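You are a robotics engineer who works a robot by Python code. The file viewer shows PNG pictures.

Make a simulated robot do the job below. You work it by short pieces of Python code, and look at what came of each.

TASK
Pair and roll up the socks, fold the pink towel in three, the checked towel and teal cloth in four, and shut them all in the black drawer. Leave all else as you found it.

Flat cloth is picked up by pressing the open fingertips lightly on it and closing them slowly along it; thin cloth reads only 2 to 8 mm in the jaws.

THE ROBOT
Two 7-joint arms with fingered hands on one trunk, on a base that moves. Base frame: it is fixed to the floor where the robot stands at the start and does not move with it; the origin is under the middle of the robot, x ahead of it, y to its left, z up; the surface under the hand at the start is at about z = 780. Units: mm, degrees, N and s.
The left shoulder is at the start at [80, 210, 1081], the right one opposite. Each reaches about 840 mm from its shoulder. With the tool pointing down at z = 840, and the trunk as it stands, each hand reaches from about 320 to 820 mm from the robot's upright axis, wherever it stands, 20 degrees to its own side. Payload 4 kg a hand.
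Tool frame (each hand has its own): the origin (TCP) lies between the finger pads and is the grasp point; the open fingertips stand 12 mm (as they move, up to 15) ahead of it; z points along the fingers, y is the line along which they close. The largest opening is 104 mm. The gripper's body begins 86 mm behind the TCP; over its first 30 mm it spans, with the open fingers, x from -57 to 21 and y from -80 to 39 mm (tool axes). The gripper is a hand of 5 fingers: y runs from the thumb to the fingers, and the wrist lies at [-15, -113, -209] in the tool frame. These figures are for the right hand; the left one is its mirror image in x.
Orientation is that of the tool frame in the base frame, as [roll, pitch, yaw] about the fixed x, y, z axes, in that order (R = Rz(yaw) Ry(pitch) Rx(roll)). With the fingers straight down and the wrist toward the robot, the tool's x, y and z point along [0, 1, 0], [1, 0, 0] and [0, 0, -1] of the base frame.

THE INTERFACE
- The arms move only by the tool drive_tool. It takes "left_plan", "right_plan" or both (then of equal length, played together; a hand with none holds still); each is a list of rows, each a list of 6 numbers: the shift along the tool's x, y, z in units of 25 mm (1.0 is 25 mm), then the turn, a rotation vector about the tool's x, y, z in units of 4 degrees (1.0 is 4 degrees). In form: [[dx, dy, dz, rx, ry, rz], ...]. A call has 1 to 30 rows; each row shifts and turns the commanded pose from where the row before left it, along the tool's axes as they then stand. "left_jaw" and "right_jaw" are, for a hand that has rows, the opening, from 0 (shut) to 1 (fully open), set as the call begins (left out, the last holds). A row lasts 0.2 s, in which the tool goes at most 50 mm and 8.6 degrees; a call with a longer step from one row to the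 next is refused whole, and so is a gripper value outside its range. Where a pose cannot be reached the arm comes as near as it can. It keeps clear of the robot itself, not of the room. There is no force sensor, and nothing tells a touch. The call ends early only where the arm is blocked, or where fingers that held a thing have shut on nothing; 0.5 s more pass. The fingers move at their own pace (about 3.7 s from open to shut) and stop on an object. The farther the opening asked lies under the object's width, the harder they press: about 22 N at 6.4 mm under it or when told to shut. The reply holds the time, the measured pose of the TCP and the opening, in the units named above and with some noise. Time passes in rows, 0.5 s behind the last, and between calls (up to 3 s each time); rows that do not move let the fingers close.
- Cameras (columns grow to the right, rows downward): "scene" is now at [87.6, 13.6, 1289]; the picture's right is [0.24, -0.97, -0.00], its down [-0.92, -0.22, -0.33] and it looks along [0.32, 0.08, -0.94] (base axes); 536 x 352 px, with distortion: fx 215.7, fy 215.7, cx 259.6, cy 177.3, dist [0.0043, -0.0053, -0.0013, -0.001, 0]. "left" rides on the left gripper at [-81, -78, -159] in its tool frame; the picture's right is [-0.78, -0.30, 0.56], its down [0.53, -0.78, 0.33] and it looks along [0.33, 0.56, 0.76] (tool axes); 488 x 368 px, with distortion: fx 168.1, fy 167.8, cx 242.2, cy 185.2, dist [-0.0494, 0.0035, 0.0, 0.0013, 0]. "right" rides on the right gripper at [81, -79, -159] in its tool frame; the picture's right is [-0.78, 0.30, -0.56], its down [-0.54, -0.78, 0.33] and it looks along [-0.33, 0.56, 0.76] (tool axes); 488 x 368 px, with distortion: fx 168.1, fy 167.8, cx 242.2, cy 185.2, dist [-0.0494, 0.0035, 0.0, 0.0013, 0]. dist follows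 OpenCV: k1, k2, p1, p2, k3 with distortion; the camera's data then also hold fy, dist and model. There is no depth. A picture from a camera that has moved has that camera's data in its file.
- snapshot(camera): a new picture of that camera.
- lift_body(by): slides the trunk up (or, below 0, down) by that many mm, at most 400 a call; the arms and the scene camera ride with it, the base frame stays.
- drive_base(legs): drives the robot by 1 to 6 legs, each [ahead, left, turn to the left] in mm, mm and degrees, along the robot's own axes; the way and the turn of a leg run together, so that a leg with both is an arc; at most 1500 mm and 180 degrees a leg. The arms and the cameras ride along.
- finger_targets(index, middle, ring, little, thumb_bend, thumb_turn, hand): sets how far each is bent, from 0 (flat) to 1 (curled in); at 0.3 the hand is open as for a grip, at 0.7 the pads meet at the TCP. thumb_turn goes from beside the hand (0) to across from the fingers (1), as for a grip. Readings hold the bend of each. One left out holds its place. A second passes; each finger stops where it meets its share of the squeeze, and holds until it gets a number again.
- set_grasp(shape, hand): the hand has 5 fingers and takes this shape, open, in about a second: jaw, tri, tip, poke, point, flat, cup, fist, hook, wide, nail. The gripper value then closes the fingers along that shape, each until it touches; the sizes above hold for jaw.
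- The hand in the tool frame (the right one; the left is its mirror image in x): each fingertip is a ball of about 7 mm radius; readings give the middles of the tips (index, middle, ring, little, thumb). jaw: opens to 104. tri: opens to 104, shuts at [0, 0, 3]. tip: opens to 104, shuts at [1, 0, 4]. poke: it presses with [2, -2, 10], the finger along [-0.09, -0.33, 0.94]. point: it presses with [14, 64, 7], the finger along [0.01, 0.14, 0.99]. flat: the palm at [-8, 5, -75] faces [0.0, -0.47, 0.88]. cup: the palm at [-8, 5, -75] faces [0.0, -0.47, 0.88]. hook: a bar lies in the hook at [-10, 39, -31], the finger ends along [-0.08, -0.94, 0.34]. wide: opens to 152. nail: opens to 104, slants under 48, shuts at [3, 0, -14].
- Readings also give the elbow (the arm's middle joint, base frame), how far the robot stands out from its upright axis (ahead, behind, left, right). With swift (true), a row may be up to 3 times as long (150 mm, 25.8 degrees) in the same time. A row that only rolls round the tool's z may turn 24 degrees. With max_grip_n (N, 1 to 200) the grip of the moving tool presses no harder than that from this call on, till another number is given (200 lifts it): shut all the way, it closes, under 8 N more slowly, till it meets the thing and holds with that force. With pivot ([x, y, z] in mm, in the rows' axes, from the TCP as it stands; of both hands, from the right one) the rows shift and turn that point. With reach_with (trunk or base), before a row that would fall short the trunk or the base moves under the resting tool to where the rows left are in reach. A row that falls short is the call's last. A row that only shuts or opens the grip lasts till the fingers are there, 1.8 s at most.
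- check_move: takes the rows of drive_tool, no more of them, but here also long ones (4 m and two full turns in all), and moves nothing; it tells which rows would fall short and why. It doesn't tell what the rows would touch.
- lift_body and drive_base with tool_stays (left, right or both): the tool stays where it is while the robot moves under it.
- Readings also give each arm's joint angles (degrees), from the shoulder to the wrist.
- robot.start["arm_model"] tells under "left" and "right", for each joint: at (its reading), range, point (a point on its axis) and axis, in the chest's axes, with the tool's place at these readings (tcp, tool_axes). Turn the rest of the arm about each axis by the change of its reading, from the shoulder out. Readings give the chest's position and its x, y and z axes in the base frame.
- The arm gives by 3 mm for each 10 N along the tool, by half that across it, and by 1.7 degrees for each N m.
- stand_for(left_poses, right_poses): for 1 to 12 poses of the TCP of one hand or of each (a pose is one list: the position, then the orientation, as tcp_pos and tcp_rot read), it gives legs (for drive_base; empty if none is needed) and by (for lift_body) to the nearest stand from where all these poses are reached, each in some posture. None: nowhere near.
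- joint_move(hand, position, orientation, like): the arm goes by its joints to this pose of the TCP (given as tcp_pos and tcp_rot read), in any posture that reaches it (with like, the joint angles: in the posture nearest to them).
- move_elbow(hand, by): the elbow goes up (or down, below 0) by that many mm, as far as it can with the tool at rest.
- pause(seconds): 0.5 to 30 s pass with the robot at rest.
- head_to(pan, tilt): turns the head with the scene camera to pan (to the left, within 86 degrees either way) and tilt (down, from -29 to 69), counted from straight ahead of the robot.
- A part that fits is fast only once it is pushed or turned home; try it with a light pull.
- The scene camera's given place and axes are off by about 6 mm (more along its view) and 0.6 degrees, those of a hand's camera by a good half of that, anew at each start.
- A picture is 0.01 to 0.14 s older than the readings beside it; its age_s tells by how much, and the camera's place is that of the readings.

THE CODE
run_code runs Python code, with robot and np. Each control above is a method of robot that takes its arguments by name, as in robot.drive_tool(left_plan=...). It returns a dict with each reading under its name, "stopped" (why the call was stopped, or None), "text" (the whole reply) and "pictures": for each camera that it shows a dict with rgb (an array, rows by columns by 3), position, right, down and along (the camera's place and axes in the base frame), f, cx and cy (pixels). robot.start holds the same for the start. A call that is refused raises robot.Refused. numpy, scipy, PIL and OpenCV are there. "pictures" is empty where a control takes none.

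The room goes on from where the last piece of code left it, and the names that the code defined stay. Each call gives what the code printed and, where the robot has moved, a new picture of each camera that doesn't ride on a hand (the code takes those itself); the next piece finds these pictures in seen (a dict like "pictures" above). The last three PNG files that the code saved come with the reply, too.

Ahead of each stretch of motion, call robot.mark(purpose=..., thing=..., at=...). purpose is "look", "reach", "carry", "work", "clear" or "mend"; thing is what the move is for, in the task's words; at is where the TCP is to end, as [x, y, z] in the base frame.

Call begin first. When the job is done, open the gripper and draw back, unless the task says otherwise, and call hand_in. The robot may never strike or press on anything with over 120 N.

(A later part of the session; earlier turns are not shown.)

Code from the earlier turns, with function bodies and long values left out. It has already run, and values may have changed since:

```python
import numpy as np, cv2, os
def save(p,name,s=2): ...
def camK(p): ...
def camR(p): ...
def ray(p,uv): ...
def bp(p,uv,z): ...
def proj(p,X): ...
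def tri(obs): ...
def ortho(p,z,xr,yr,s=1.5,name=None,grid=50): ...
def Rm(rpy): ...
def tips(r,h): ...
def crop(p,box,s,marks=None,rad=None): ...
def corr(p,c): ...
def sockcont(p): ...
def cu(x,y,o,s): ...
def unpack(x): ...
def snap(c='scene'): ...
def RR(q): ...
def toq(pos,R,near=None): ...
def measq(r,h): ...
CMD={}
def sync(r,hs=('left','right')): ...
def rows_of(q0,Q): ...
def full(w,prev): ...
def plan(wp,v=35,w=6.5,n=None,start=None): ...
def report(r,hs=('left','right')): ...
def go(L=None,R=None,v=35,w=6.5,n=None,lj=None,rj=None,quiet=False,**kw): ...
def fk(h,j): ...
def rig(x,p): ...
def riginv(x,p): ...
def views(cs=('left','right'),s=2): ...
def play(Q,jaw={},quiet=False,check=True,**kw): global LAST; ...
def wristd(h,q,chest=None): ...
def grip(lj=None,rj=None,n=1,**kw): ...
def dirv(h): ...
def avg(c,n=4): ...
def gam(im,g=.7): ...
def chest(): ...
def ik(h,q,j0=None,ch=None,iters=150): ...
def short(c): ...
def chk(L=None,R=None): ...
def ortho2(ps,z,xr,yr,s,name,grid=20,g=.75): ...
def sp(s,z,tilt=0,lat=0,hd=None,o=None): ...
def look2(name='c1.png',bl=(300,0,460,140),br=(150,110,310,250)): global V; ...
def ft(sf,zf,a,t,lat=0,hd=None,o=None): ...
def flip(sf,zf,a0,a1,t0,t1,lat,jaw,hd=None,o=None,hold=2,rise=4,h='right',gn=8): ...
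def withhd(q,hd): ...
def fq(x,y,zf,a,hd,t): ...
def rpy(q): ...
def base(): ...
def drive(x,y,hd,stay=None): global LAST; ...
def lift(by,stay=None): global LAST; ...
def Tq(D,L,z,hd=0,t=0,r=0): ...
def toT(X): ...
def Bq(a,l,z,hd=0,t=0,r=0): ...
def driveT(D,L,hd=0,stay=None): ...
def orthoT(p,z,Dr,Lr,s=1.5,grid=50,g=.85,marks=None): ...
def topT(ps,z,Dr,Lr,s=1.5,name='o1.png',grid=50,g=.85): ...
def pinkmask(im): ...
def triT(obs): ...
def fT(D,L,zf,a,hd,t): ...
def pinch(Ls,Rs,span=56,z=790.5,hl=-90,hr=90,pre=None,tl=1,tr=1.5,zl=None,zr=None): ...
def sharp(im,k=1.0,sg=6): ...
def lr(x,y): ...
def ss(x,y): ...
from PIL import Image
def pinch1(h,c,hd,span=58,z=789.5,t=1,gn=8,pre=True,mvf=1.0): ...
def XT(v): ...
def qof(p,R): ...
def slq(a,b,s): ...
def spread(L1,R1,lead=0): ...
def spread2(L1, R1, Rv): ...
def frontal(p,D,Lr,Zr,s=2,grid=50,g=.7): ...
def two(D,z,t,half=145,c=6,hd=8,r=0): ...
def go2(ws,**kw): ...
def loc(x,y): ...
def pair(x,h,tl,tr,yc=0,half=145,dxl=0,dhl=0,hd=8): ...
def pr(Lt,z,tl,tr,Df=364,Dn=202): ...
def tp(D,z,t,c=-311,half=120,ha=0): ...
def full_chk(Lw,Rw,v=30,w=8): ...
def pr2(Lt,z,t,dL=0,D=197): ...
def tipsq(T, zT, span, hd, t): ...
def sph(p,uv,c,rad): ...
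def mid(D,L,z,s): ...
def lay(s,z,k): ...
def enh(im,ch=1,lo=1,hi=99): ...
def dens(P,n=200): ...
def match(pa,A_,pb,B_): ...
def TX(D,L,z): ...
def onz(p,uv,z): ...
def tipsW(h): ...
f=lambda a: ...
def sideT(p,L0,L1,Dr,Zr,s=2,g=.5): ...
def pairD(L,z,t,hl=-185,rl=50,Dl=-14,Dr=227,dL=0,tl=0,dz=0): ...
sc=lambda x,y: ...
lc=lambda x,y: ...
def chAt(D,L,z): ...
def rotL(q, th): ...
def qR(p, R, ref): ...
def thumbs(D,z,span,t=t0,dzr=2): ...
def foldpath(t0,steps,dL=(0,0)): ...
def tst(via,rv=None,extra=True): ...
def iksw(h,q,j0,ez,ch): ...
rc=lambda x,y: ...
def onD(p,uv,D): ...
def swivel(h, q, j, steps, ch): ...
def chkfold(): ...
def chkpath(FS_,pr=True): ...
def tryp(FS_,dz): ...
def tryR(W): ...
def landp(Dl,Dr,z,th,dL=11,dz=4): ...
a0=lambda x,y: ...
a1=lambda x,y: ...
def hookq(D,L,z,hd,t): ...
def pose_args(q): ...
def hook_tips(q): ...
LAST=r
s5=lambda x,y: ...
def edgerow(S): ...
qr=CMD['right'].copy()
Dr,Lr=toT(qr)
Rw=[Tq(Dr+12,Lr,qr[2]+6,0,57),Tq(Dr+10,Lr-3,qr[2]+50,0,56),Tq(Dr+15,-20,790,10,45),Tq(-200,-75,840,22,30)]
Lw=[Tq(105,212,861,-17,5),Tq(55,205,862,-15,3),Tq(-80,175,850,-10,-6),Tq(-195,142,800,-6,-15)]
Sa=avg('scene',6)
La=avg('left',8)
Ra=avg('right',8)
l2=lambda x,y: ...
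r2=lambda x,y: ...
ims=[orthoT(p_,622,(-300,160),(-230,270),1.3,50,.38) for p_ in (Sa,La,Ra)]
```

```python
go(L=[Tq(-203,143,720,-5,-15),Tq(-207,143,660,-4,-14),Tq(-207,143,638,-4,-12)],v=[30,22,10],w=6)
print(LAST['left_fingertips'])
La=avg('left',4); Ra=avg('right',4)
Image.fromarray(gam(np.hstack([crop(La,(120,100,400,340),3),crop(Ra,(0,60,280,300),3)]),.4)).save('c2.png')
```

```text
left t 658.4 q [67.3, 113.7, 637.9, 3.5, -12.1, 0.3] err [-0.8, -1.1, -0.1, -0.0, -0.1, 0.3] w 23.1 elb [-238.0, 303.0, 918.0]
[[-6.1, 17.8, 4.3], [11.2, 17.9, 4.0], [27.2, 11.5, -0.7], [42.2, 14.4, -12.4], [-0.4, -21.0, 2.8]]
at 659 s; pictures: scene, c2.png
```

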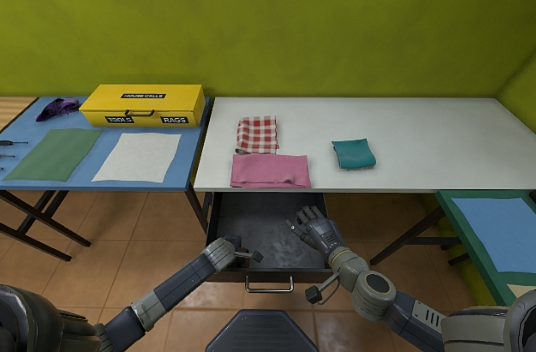

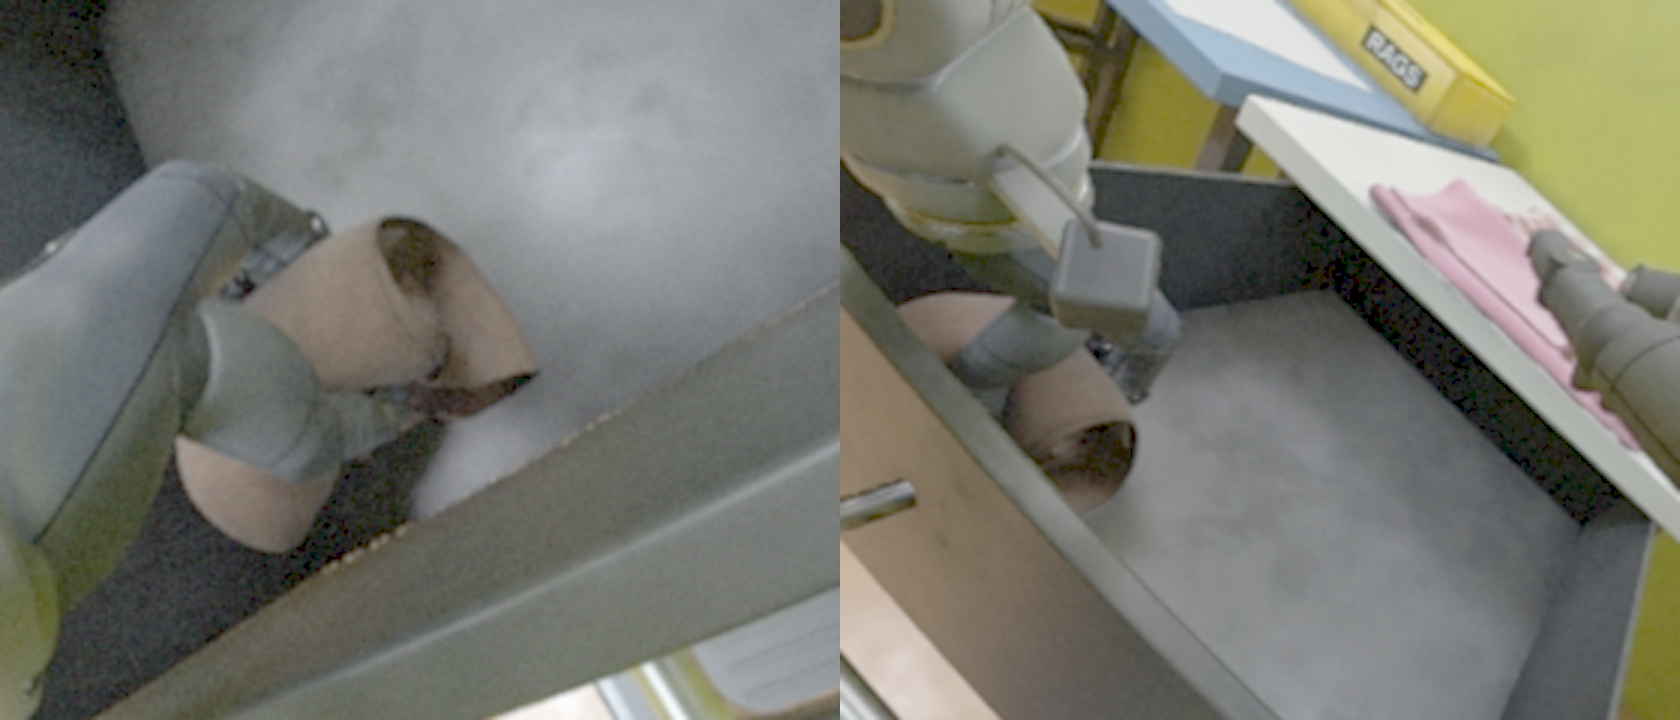

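```python
robot.mark(purpose="clear",thing="socks",at=[float(x) for x in Tq(-190,130,800)[:3]])
go(L=[Tq(-204,143,635,-4,-8),Tq(-200,143,637,-4,-5)],n=10,lj=.88,quiet=True)
go(L=[Tq(-199,143,680,-4,-5),Tq(-185,135,770,-10,2),Tq(-160,120,835,-22,22)],v=[15,28,30],w=7)
print(LAST['left_joint angles'])
r=robot.set_grasp(shape='jaw',hand='right'); LAST=r; print(r['right_fingertips'])
Sa=avg('scene',6); La=avg('left',8); Ra=avg('right',8)
Image.fromarray(gam(crop(Sa,(160,130,400,330),5),.4)).save('c1.png')
Image.fromarray(gam(np.hstack([crop(La,(0,0,488,368),2),crop(Ra,(0,0,488,368),2)]),.4)).save('c2.png')
```

```text
left t 663.3 q [117.3, 97.1, 835.0, -14.5, 21.8, 0.2] err [-0.4, -1.0, 0.0, 0.0, -0.2, 0.2] w 91.4 elb [-256.0, 382.0, 967.0]
[87.4, 37.7, -134.9, 119.1, -15.9, -44.2, 50.5]
[[5.8, 56.4, 3.0], [-10.8, 58.8, 4.6], [-27.4, 58.1, 0.3], [-43.7, 46.0, -14.1], [4.0, -55.2, 2.8]]
at 664 s; pictures: scene, c1.png, c2.png
```

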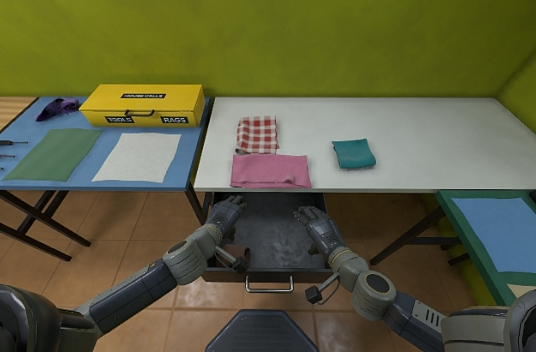

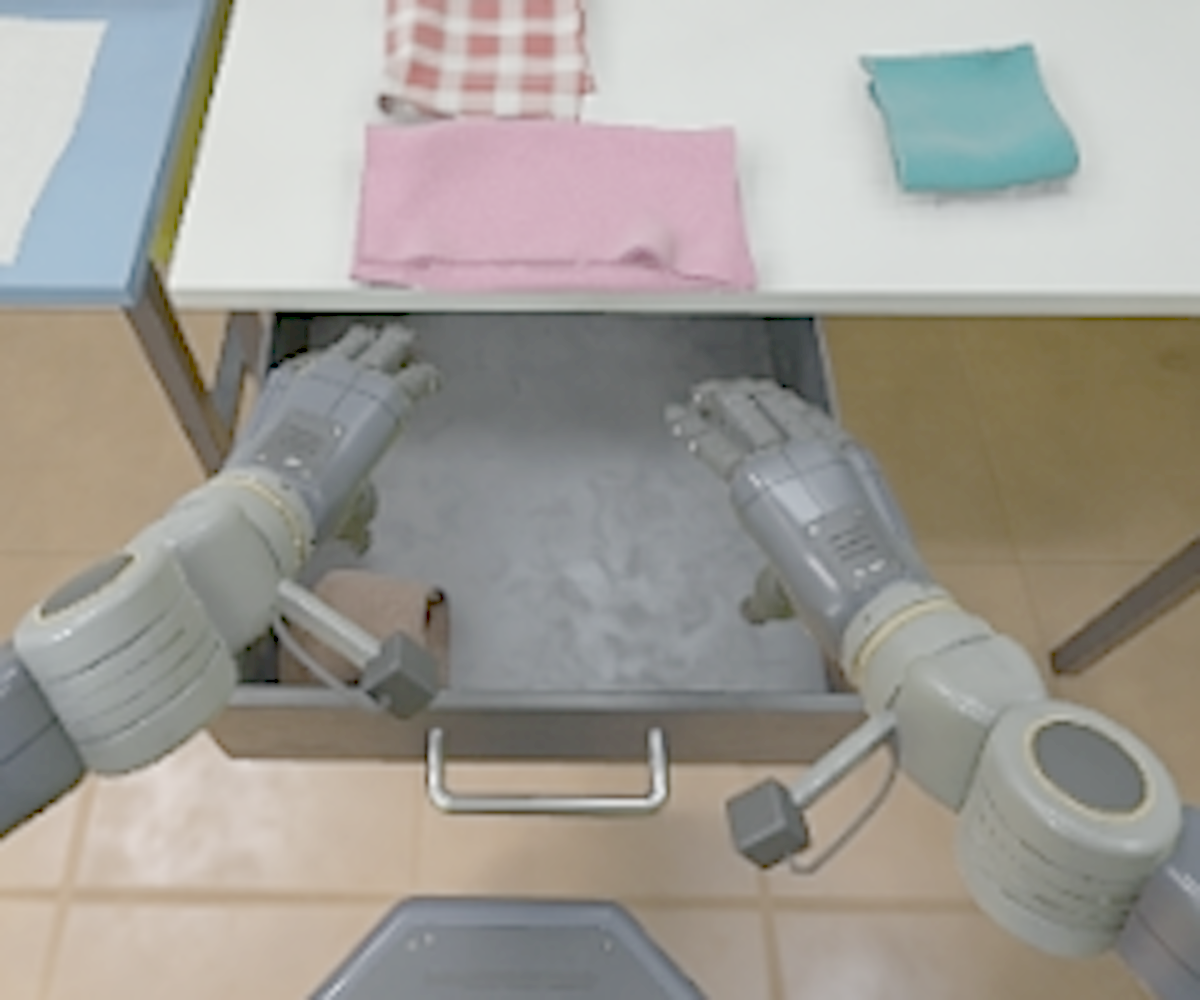

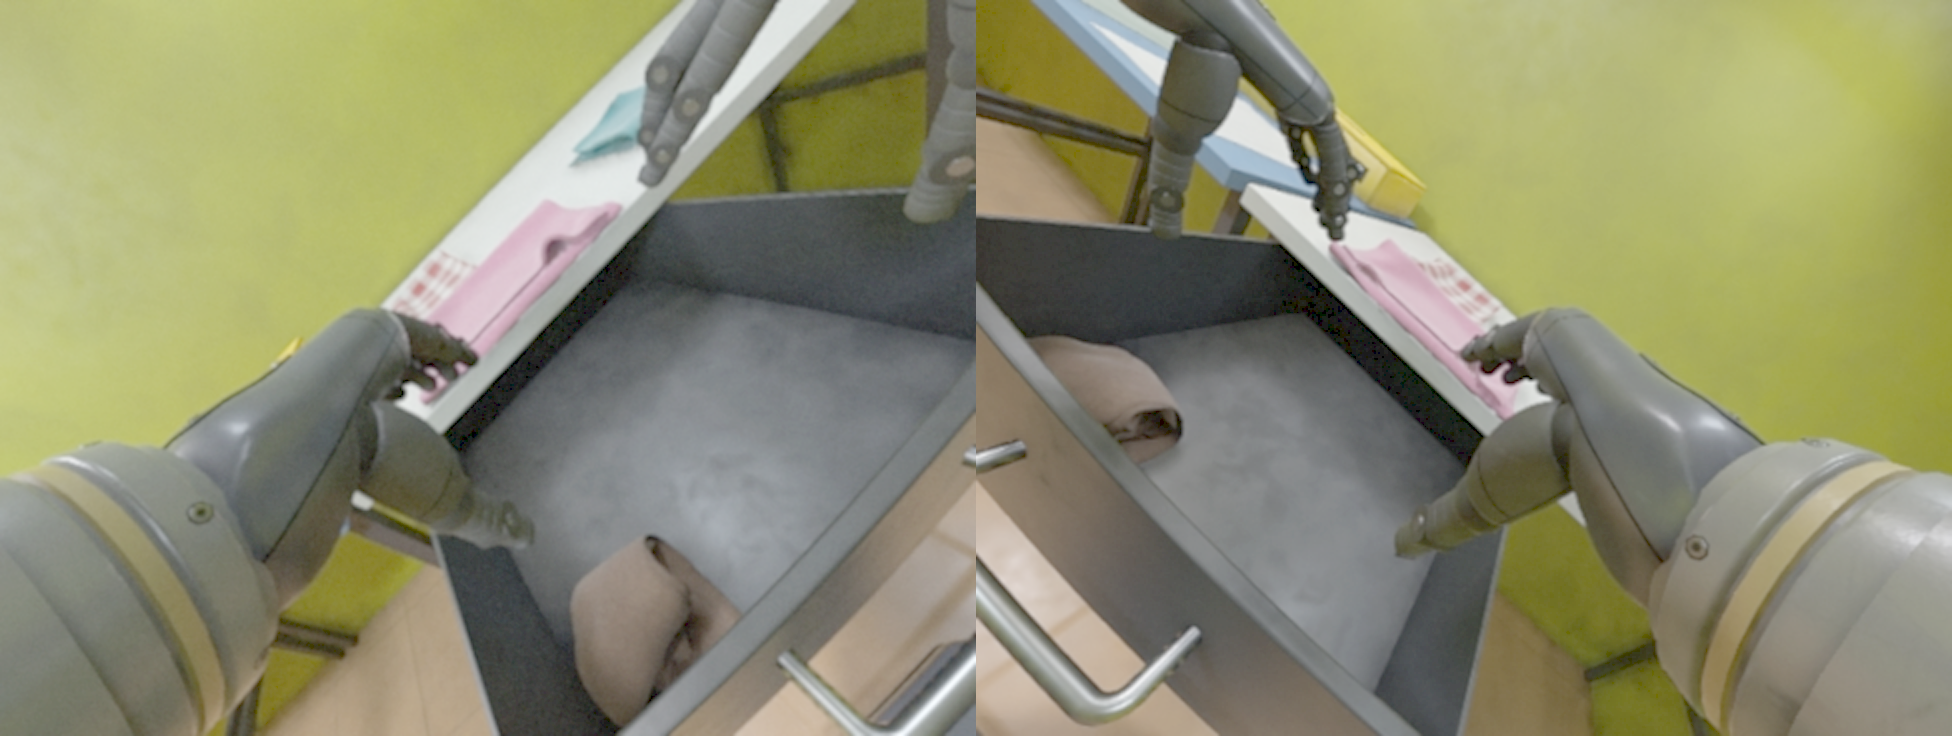

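```python
Sa=avg('scene',8); La=avg('left',12); Ra=avg('right',10)
Image.fromarray(gam(np.hstack([crop(La,(270,255,390,368),8),crop(Ra,(10,150,130,263),8)]),.4)).save('c2.png')
Image.fromarray(np.hstack([orthoT(p_,632,(-290,-80),(40,250),3,25,.38) for p_ in (Sa,La,Ra)])).save('o1.png')
```

```text
at 664 s; pictures: c2.png, o1.png
```

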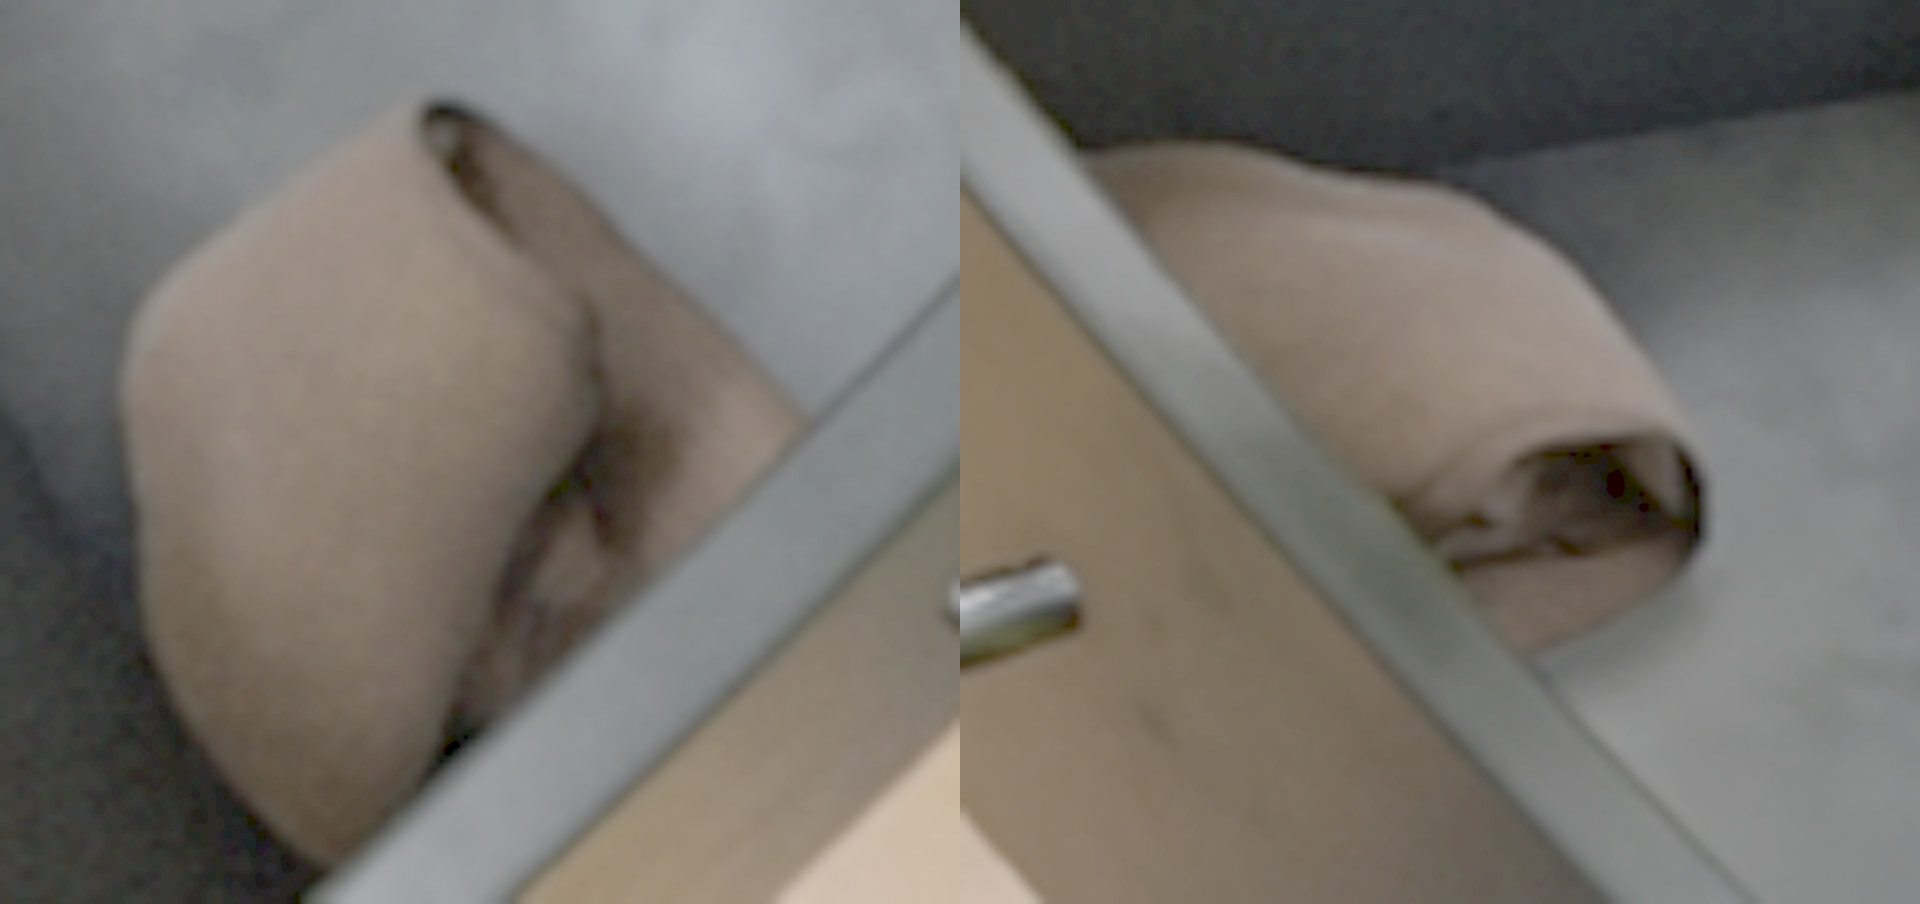

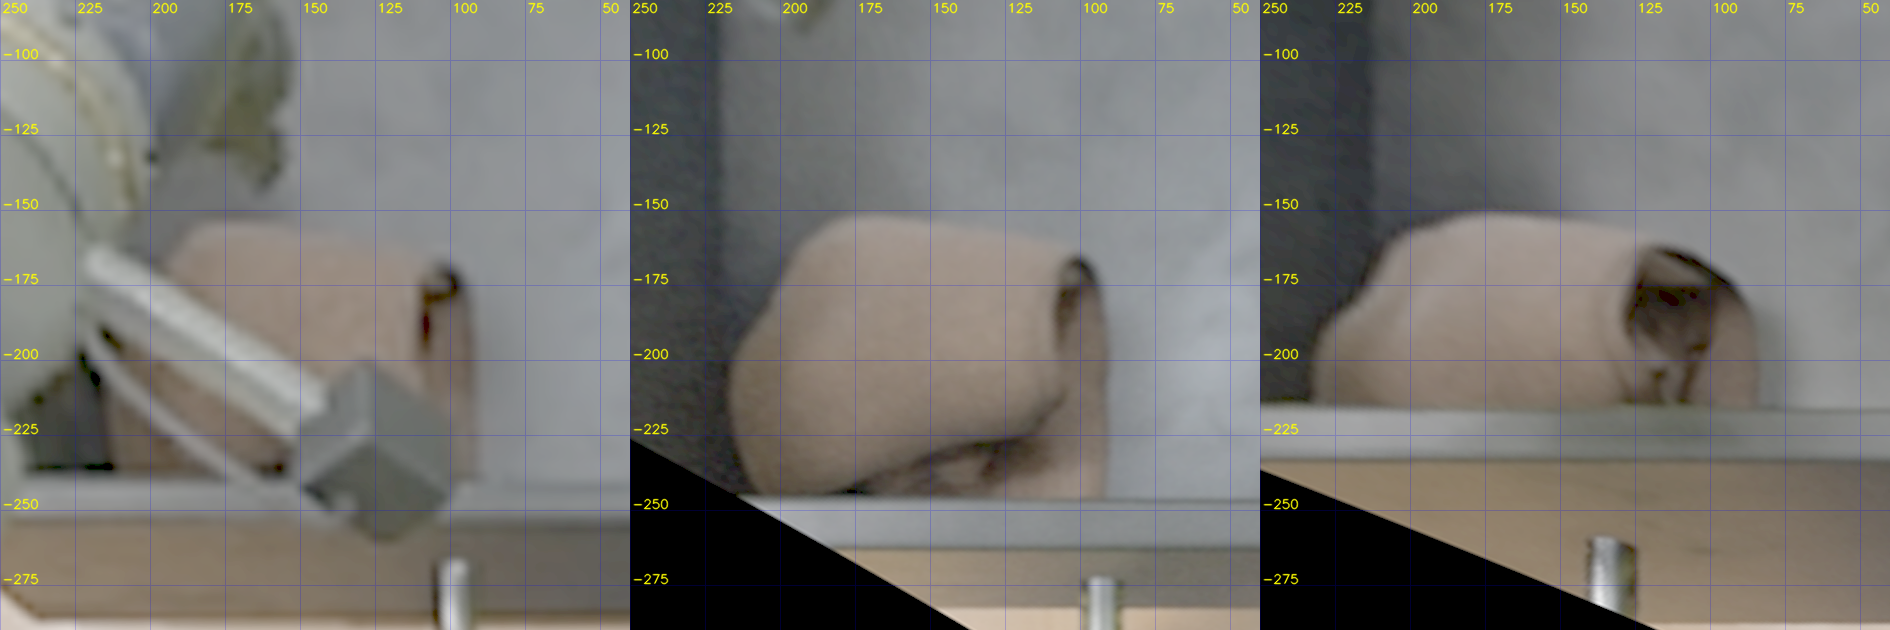

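```python
def fing(D,L,z,span,hd,t):
    # pose with the index/middle tips' centre at D,L,z
    q=Tq(D,L,z,hd,t); R=RR(q); q[:3]=q[:3]-R[:,1]*span/2-R[:,2]*3.5; return q
def two(fn,D,Ls,z,span,t,hd=15): return fn((D,Ls[0]),z,span,-hd,t) if fn is tipsq else fn(D,Ls[0],z,span,-hd,t), fn((D,Ls[1]),z,span,hd,t) if fn is tipsq else fn(D,Ls[1],z,span,hd,t)
def twoq(D,Ls,z,t,hd=15): return Tq(D,Ls[0],z,-hd,t),Tq(D,Ls[1],z,hd,t)
def chk2(P,v=30,w=7):
    Q=plan({'left':[p[0] for p in P],'right':[p[1] for p in P]},v,w); N=len(Q['left']); idx=np.linspace(0,N-1,min(N,30)).round().astype(int)
    c=robot.check_move(**{h+'_plan':rows_of(CMD[h],Q[h][idx]) for h in Q}); print(N,[x[:220] for x in c['text'].split('\n') if 'fingertips' not in x]); return 'fall short' not in c['text']
def go2(P,**kw): return go(L=[p[0] for p in P],R=[p[1] for p in P],**kw)
Lp=(105,-80); Lfp=(82,-57)
A1=[two(fing,20,Lfp,850,118,28),two(fing,76,Lfp,822,118,28),two(fing,76,Lfp,795,118,28)]
A2=[two(fing,18,Lfp,795,118,28)]
A3=[two(fing,10,Lfp,815,100,42),two(tipsq,-55,Lp,722,100,55),two(tipsq,-14,Lp,730,100,55),two(tipsq,-13,Lp,777,20,52)]
A4=[twoq(D,Lp,z,t) for D,z,t in [(-25,830,45),(-50,872,35),(-72,880,30),(-72,800,28),(-68,735,25),(-80,700,21),(-110,660,14),(-138,638,7)]]
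chk2(A1); chk2(A1+A2+A3); chk2(A1+A2+A3+A4)
```

```text
9 ['right hand would fall short: row 6, 7, 8 (row 6: joint 1, 5 at its end (1 is at the shoulder); short by 20.0 mm and 1.0 degrees; another posture of the arm reaches the last pose; with reach_with the robot looks for a pla']
18 ['right hand would fall short: row 6, 7, 8, 14 (row 6: joint 1, 5 at its end (1 is at the shoulder); short by 18.0 mm and 0.0 degrees; another posture of the arm reaches the last pose; with reach_with the robot looks for a']
32 ['right hand would fall short: row 6, 7, 8, 9 (row 6: joint 1, 5 at its end (1 is at the shoulder); short by 18.0 mm and 0.0 degrees; another posture of the arm reaches the last pose; with reach_with the robot looks for a ']
at 664 s; pictures: scene
```

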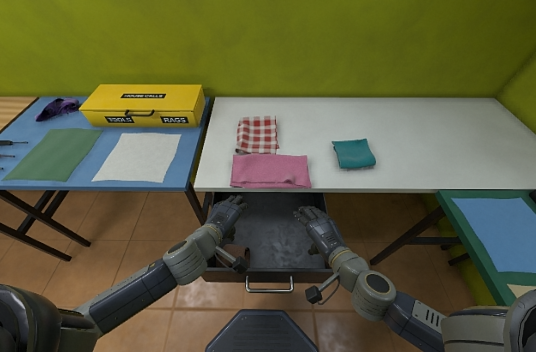

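```python
ch=chest()
def simj(h,tq,seed):
    j0=np.array(LAST[h+'_joint angles']); j1,e,pts=ik(h,tq,j0=seed); P0=CMD[h][:3]; Xs=[];mx=0
    for s in np.linspace(0,1,11):
        p,R,pp=fk(h,j0+(j1-j0)*s); X=ch[1]@p+ch[0]; u=(tq[:3]-P0); k=np.clip(np.dot(X-P0,u)/np.dot(u,u),0,1); mx=max(mx,np.linalg.norm(X-P0-k*u)); Xs.append(np.r_[toT(X),X[2]].round().tolist())
    print(h,j0.round(),'->',j1.round(),round(e,1),'elbow',np.r_[toT(pts[3]),pts[3][2]].round(),'dev',round(mx)); print('   ',Xs[1::2]); return j1
T1=two(fing,40,Lfp,870,118,28)
for seed in ([0,15,-20,100,10,-50,0],[-15,15,0,100,30,-50,-20],[-25,10,10,100,60,-50,-40]): simj('right',T1[1],seed)
for seed in ([10,15,-25,100,0,-50,0],[35,25,-60,100,0,-50,30]): simj('left',T1[0],seed)
Q=plan({'left':[p[0] for p in A1+A2+A3+A4]},30,7)['left']; idx=np.linspace(0,len(Q)-1,30).round().astype(int); print(robot.check_move(left_plan=rows_of(CMD['left'],Q[idx]))['text'][:200])
```

```text
right [ -75.  -51.   28.  122.  134.   28. -103.] -> [  7.   4. -14.  98.  13. -38. -13.] 0.0 elbow [-487. -171.  895.] dev 127
    [[-193.0, -52.0, 850.0], [-179.0, -1.0, 870.0], [-151.0, 39.0, 882.0], [-104.0, 44.0, 875.0], [-42.0, -13.0, 854.0]]
right [ -75.  -51.   28.  122.  134.   28. -103.] -> [-10.   4.   5.  98.  14. -38. -15.] 0.0 elbow [-488. -163.  895.] dev 111
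    [[-187.0, -52.0, 855.0], [-167.0, -8.0, 878.0], [-140.0, 24.0, 884.0], [-97.0, 26.0, 872.0], [-40.0, -23.0, 852.0]]
right [ -75.  -51.   28.  122.  134.   28. -103.] -> [-20.   4.  15.  98.  14. -38. -17.] 0.0 elbow [-488. -159.  895.] dev 104
    [[-183.0, -52.0, 859.0], [-159.0, -11.0, 884.0], [-132.0, 17.0, 889.0], [-91.0, 17.0, 874.0], [-38.0, -28.0, 852.0]]
left [  87.   38. -135.  119.  -16.  -44.   50.] -> [  7.   7. -27.  95.  -5. -37.  10.] 0.0 elbow [-470.  266.  897.] dev 96
    [[-123.0, 109.0, 864.0], [-62.0, 89.0, 912.0], [-24.0, 77.0, 938.0], [-4.0, 76.0, 928.0], [-4.0, 86.0, 881.0]]
left [  87.   38. -135.  119.  -16.  -44.   50.] -> [ 36.  12. -62.  95.  -8. -38.  21.] 0.0 elbow [-456.  300.  901.] dev 47
    [[-133.0, 114.0, 850.0], [-84.0, 103.0, 875.0], [-47.0, 96.0, 889.0], [-23.0, 93.0, 887.0], [-12.0, 94.0, 864.0]]
every row is in reach
left fingertips at the last pose, as now bent (base frame): [[194.0, 72.0, 641.0], [196.0, 89.0, 641.0], [198.0, 106.0, 645.0], [194.0, 121.0, 660.0], [89.0, 92.0, 629.0]]
at 664 s; pictures: scene
```

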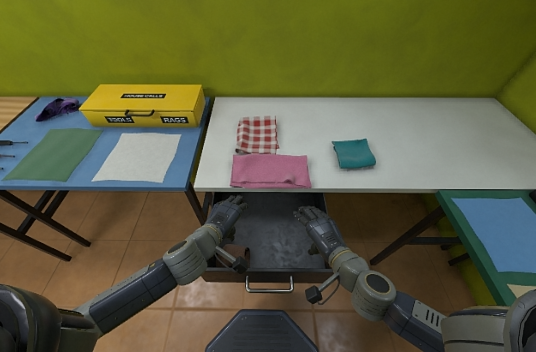

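```python
tq=Tq(-15,-100,862,15,28); j1=simj('right',tq,[-5,10,0,100,15,-45,-15])
robot.mark(purpose="reach",thing="pink towel",at=[float(x) for x in A1[-1][1][:3]])
r=robot.joint_move(hand='right',like=[float(x) for x in j1],**pose_args(tq)); LAST=r; CMD['right']=tq.copy(); report(r); print(r['right_joint angles'])
A1=[(two(fing,20,Lfp,850,118,28)[0],fing(60,-66,865,118,15,28)),two(fing,76,Lfp,825,118,28),two(fing,76,Lfp,795,118,28)]
chk2(A1); chk2(A1+A2+A3+A4)
```

```text
right [ -75.  -51.   28.  122.  134.   28. -103.] -> [ -2.   4.   2. 101.  20. -43. -22.] 0.0 elbow [-487. -164.  895.] dev 116
    [[-188.0, -52.0, 857.0], [-167.0, -10.0, 885.0], [-138.0, 18.0, 897.0], [-94.0, 13.0, 889.0], [-39.0, -46.0, 869.0]]
left t 667.6 q [117.1, 97.5, 835.7, -14.4, 21.7, 0.2] err [-0.6, -0.6, 0.7, 0.1, -0.3, 0.2] w 91.4 elb [-256.0, 382.0, 967.0]
right t 667.6 q [290.1, -101.0, 862.1, 22.3, 28.1, 0.2] err [-0.1, 0.1, 0.1, -0.2, 0.1, 0.2] w 99.3 elb [-171.0, -224.0, 895.0]
[-9.9, 3.9, 10.6, 101.5, 20.6, -43.0, -22.6]
8 ['every row is in reach']
29 ['every row is in reach']
at 668 s; pictures: scene
```

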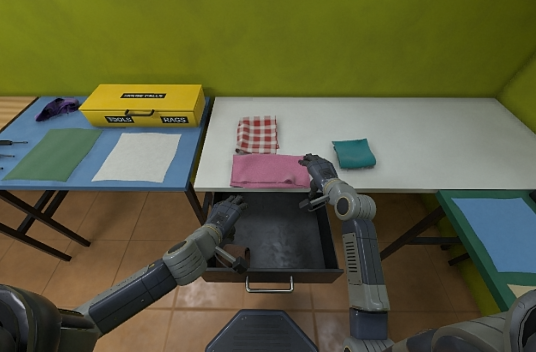

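```python
go2(A1,v=[30,24,10],w=7,lj=1.,rj=1.,max_grip_n=8)
for h in ('left','right'): print([np.r_[toT(x),x[2]].round().tolist() for x in tipsW(h)])
robot.mark(purpose="carry",thing="pink towel",at=[float(x) for x in A4[-1][1][:3]])
go2(A2,v=11)
Sa=avg('scene',4); La=avg('left',5); Ra=avg('right',5)
topT([Sa],790,(-100,420),(-220,260),1.8,'o1.png',g=.6)
Image.fromarray(gam(np.hstack([crop(La,(100,60,420,340),3),crop(Ra,(70,60,390,340),3)]),.5)).save('c2.png')
```

```text
left t 670.1 q [302.5, 97.0, 771.8, -7.5, 28.3, 0.2] err [-0.9, -1.2, 1.4, -0.0, 0.3, 0.2] w 98.0 elb [-156.0, 285.0, 920.0]
right t 670.1 q [325.0, -67.3, 771.9, 22.3, 28.3, 0.1] err [-0.1, -0.1, 1.5, -0.2, 0.3, 0.1] w 99.3 elb [-149.0, -217.0, 896.0]
[[72.0, 75.0, 797.0], [78.0, 91.0, 796.0], [81.0, 108.0, 800.0], [74.0, 126.0, 815.0], [-26.0, 109.0, 742.0]]
[[75.0, -52.0, 798.0], [79.0, -68.0, 796.0], [81.0, -85.0, 800.0], [74.0, -102.0, 815.0], [-26.0, -85.0, 741.0]]
left t 672.5 q [246.2, 89.5, 771.8, -7.6, 28.2, 0.2] err [0.3, -1.2, 1.4, -0.1, 0.2, 0.2] w 95.7 elb [-225.0, 252.0, 902.0]
right t 672.5 q [267.7, -75.3, 771.8, 22.3, 28.3, 0.2] err [0.1, -0.6, 1.4, -0.2, 0.3, 0.2] w 102.6 elb [-204.0, -237.0, 897.0]
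at 678 s; pictures: scene, o1.png, c2.png
```

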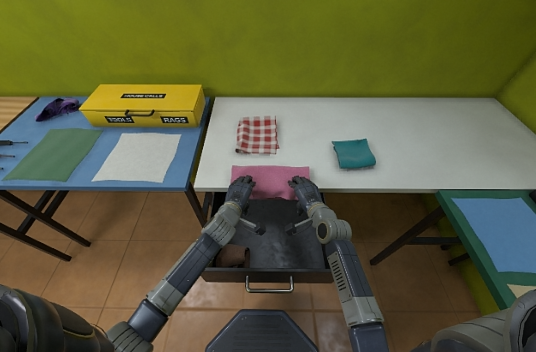

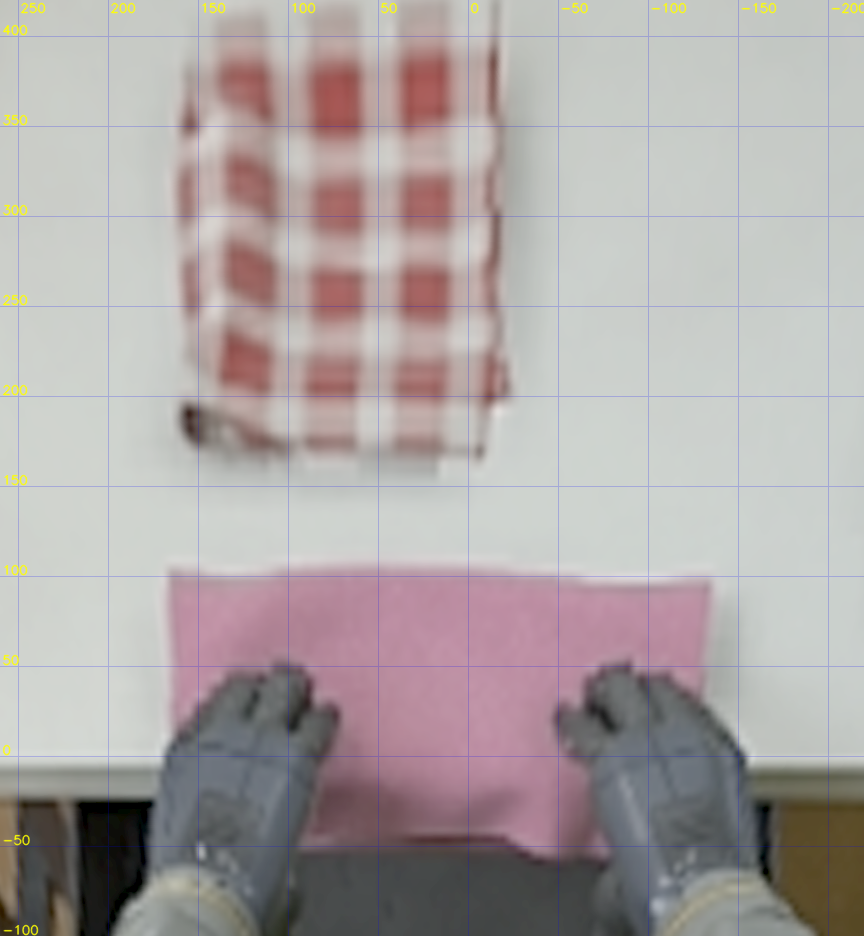

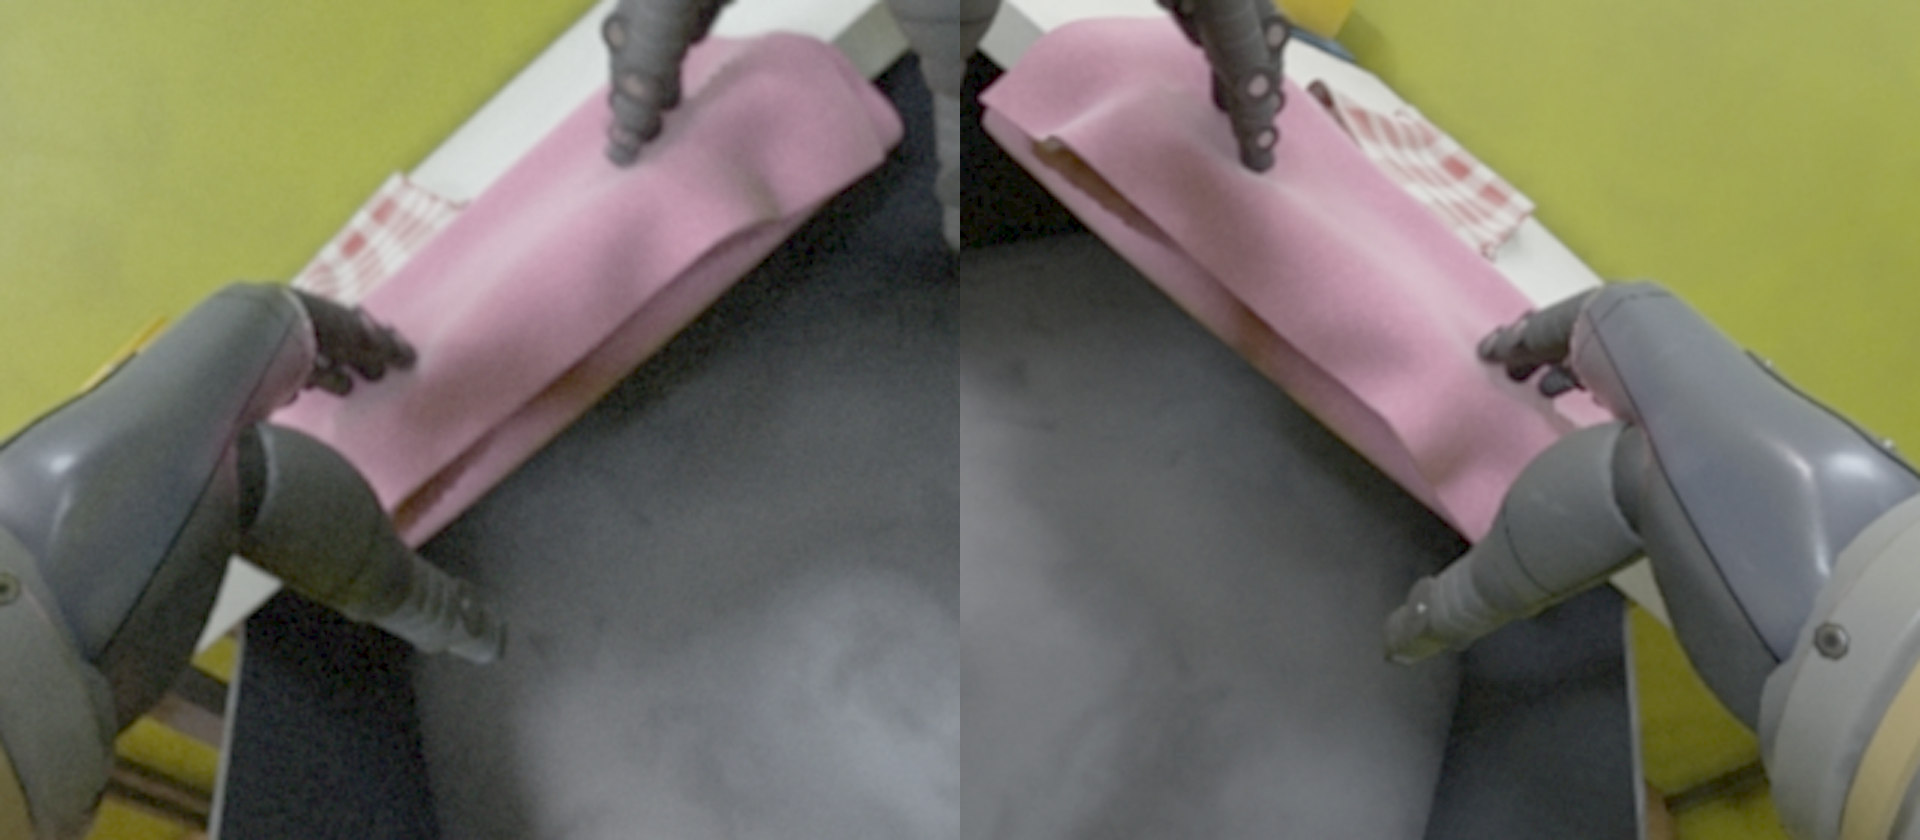

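```python
l3=lambda x,y: cu(x,y,(100,60),3); r3=lambda x,y: cu(x-960,y,(70,60),3)
match(La,[l3(430,535),l3(530,452),l3(640,368),l3(760,258),l3(850,185)],Ra,[r3(982,122),r3(1100,238),r3(1230,345),r3(1350,445),r3(1472,543)])
print('top flap edge'); match(La,[l3(420,490),l3(560,378),l3(680,275),l3(760,220)],Ra,[r3(1060,138),r3(1150,220),r3(1270,325),r3(1385,418),r3(1440,500)])
print([onD(La,l3(430,535),d) for d in (-30,-40,-50)],[onD(Ra,r3(1472,543),d) for d in (-30,-40,-50)])
```

```text
(array([ -9.5, 122. , 728.4]), array([0., 0.]))
(array([-30.9,  60.9, 745.2]), array([0., 0.]))
(array([ 393. , -109.8,  403. ]), array([0., 0.]))
(array([-20.4, -60.5, 736.9]), array([0., 0.]))
(array([-34.3, -93.8, 747.3]), array([0.7, 0.7]))
top flap edge
(array([ 24.7, 119.8, 728.1]), array([0., 0.]))
(array([229. ,   4.8, 587.7]), array([0., 0.]))
(array([  6.9, -41.7, 737.6]), array([0., 0.]))
(array([-37.9, -54.9, 763.3]), array([0., 0.]))
[array([-30. , 114.1, 744.4]), array([-40. , 110.3, 752.2]), array([-50. , 106.5, 760. ])] [array([-30. , -95.3, 744.9]), array([-40. , -91.4, 752.9]), array([-50. , -87.5, 761. ])]
at 678 s; pictures: none, as the robot has not moved
```

```python
go2([two(fing,19,Lfp,798,116,46)],n=4,quiet=True)
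go2([two(fing,20,(86,-61),799,88,52),two(fing,22,(90,-65),801,70,53),two(fing,23,(94,-69),803,56,50)],n=11,lj=42/104,rj=42/104)
for h in ('left','right'): print([np.r_[toT(x),x[2]].round().tolist() for x in tipsW(h)])
La=avg('left',4); Ra=avg('right',4)
Image.fromarray(gam(np.hstack([crop(La,(100,60,420,340),3),crop(Ra,(70,60,390,340),3)]),.5)).save('c2.png')
```

```text
left t 685.4 q [280.5, 96.5, 784.1, -7.7, 49.9, -0.0] err [-1.5, -2.4, 0.3, -0.2, -0.1, -0.0] w 44.6 elb [-225.0, 241.0, 899.0]
right t 685.4 q [303.7, -72.9, 783.5, 22.4, 50.0, -0.2] err [-1.0, 0.4, -0.3, -0.1, -0.0, -0.2] w 38.9 elb [-195.0, -233.0, 896.0]
[[25.0, 84.0, 809.0], [26.0, 102.0, 807.0], [34.0, 116.0, 815.0], [26.0, 134.0, 820.0], [-9.0, 98.0, 769.0]]
[[23.0, -62.0, 804.0], [23.0, -80.0, 800.0], [23.0, -96.0, 801.0], [19.0, -112.0, 810.0], [-11.0, -76.0, 764.0]]
at 686 s; pictures: scene, c2.png
```

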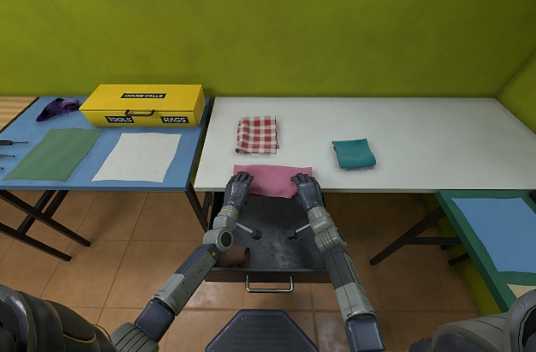

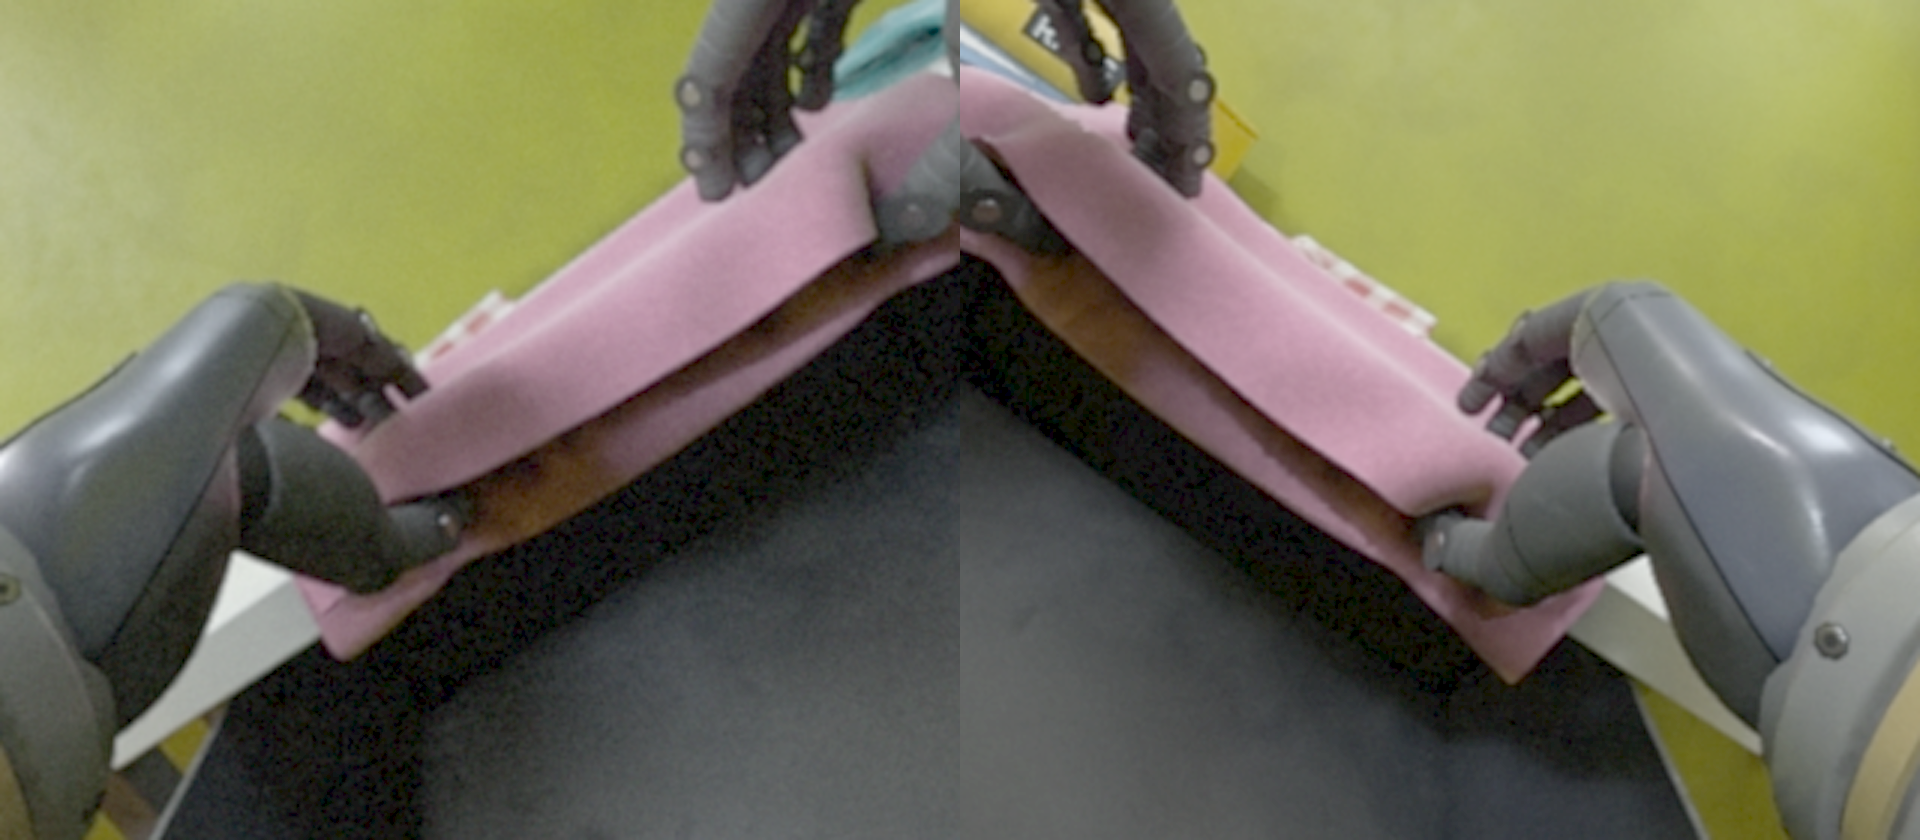

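```python
print([onD(La,l3(340,660),d) for d in (-10,-20,-30)],[onD(Ra,r3(1510,683),d) for d in (-10,-20,-30)])
robot.mark(purpose="mend",thing="pink towel",at=[float(x) for x in two(fing,42,(92,-67),796,116,30)[1][:3]])
go2([two(fing,21,(92,-67),800,80,36),two(fing,19,(92,-67),796,112,28)],n=11,lj=1.,rj=1.,quiet=True)
go2([two(fing,42,(92,-67),795,116,28)],v=8)
for h in ('left','right'): print([np.r_[toT(x),x[2]].round().tolist() for x in tipsW(h)])
Sa=avg('scene',5); La=avg('left',5); Ra=avg('right',5)
topT([Sa],790,(-100,200),(-220,260),2.2,'o1.png',g=.6)
Image.fromarray(gam(np.hstack([crop(La,(100,60,420,340),3),crop(Ra,(70,60,390,340),3)]),.5)).save('c2.png')
```

```text
[array([-10. , 164. , 744.5]), array([-20. , 158.1, 749. ]), array([-30. , 152.2, 753.6])] [array([ -10., -132.,  730.]), array([ -20. , -126.8,  735.7]), array([ -30. , -121.5,  741.3])]
left t 690.9 q [268.6, 102.1, 773.7, -7.8, 28.4, 0.1] err [-0.6, -1.5, 2.8, -0.3, 0.4, 0.1] w 101.3 elb [-175.0, 313.0, 927.0]
right t 690.9 q [293.4, -80.4, 771.3, 22.9, 28.4, -0.1] err [-0.2, 0.8, 0.4, 0.4, 0.4, -0.1] w 94.4 elb [-181.0, -229.0, 896.0]
[[35.0, 86.0, 794.0], [44.0, 100.0, 798.0], [46.0, 116.0, 802.0], [41.0, 134.0, 818.0], [-60.0, 117.0, 743.0]]
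[[40.0, -60.0, 798.0], [44.0, -75.0, 794.0], [49.0, -92.0, 799.0], [42.0, -111.0, 813.0], [-58.0, -93.0, 741.0]]
at 697 s; pictures: scene, o1.png, c2.png
```

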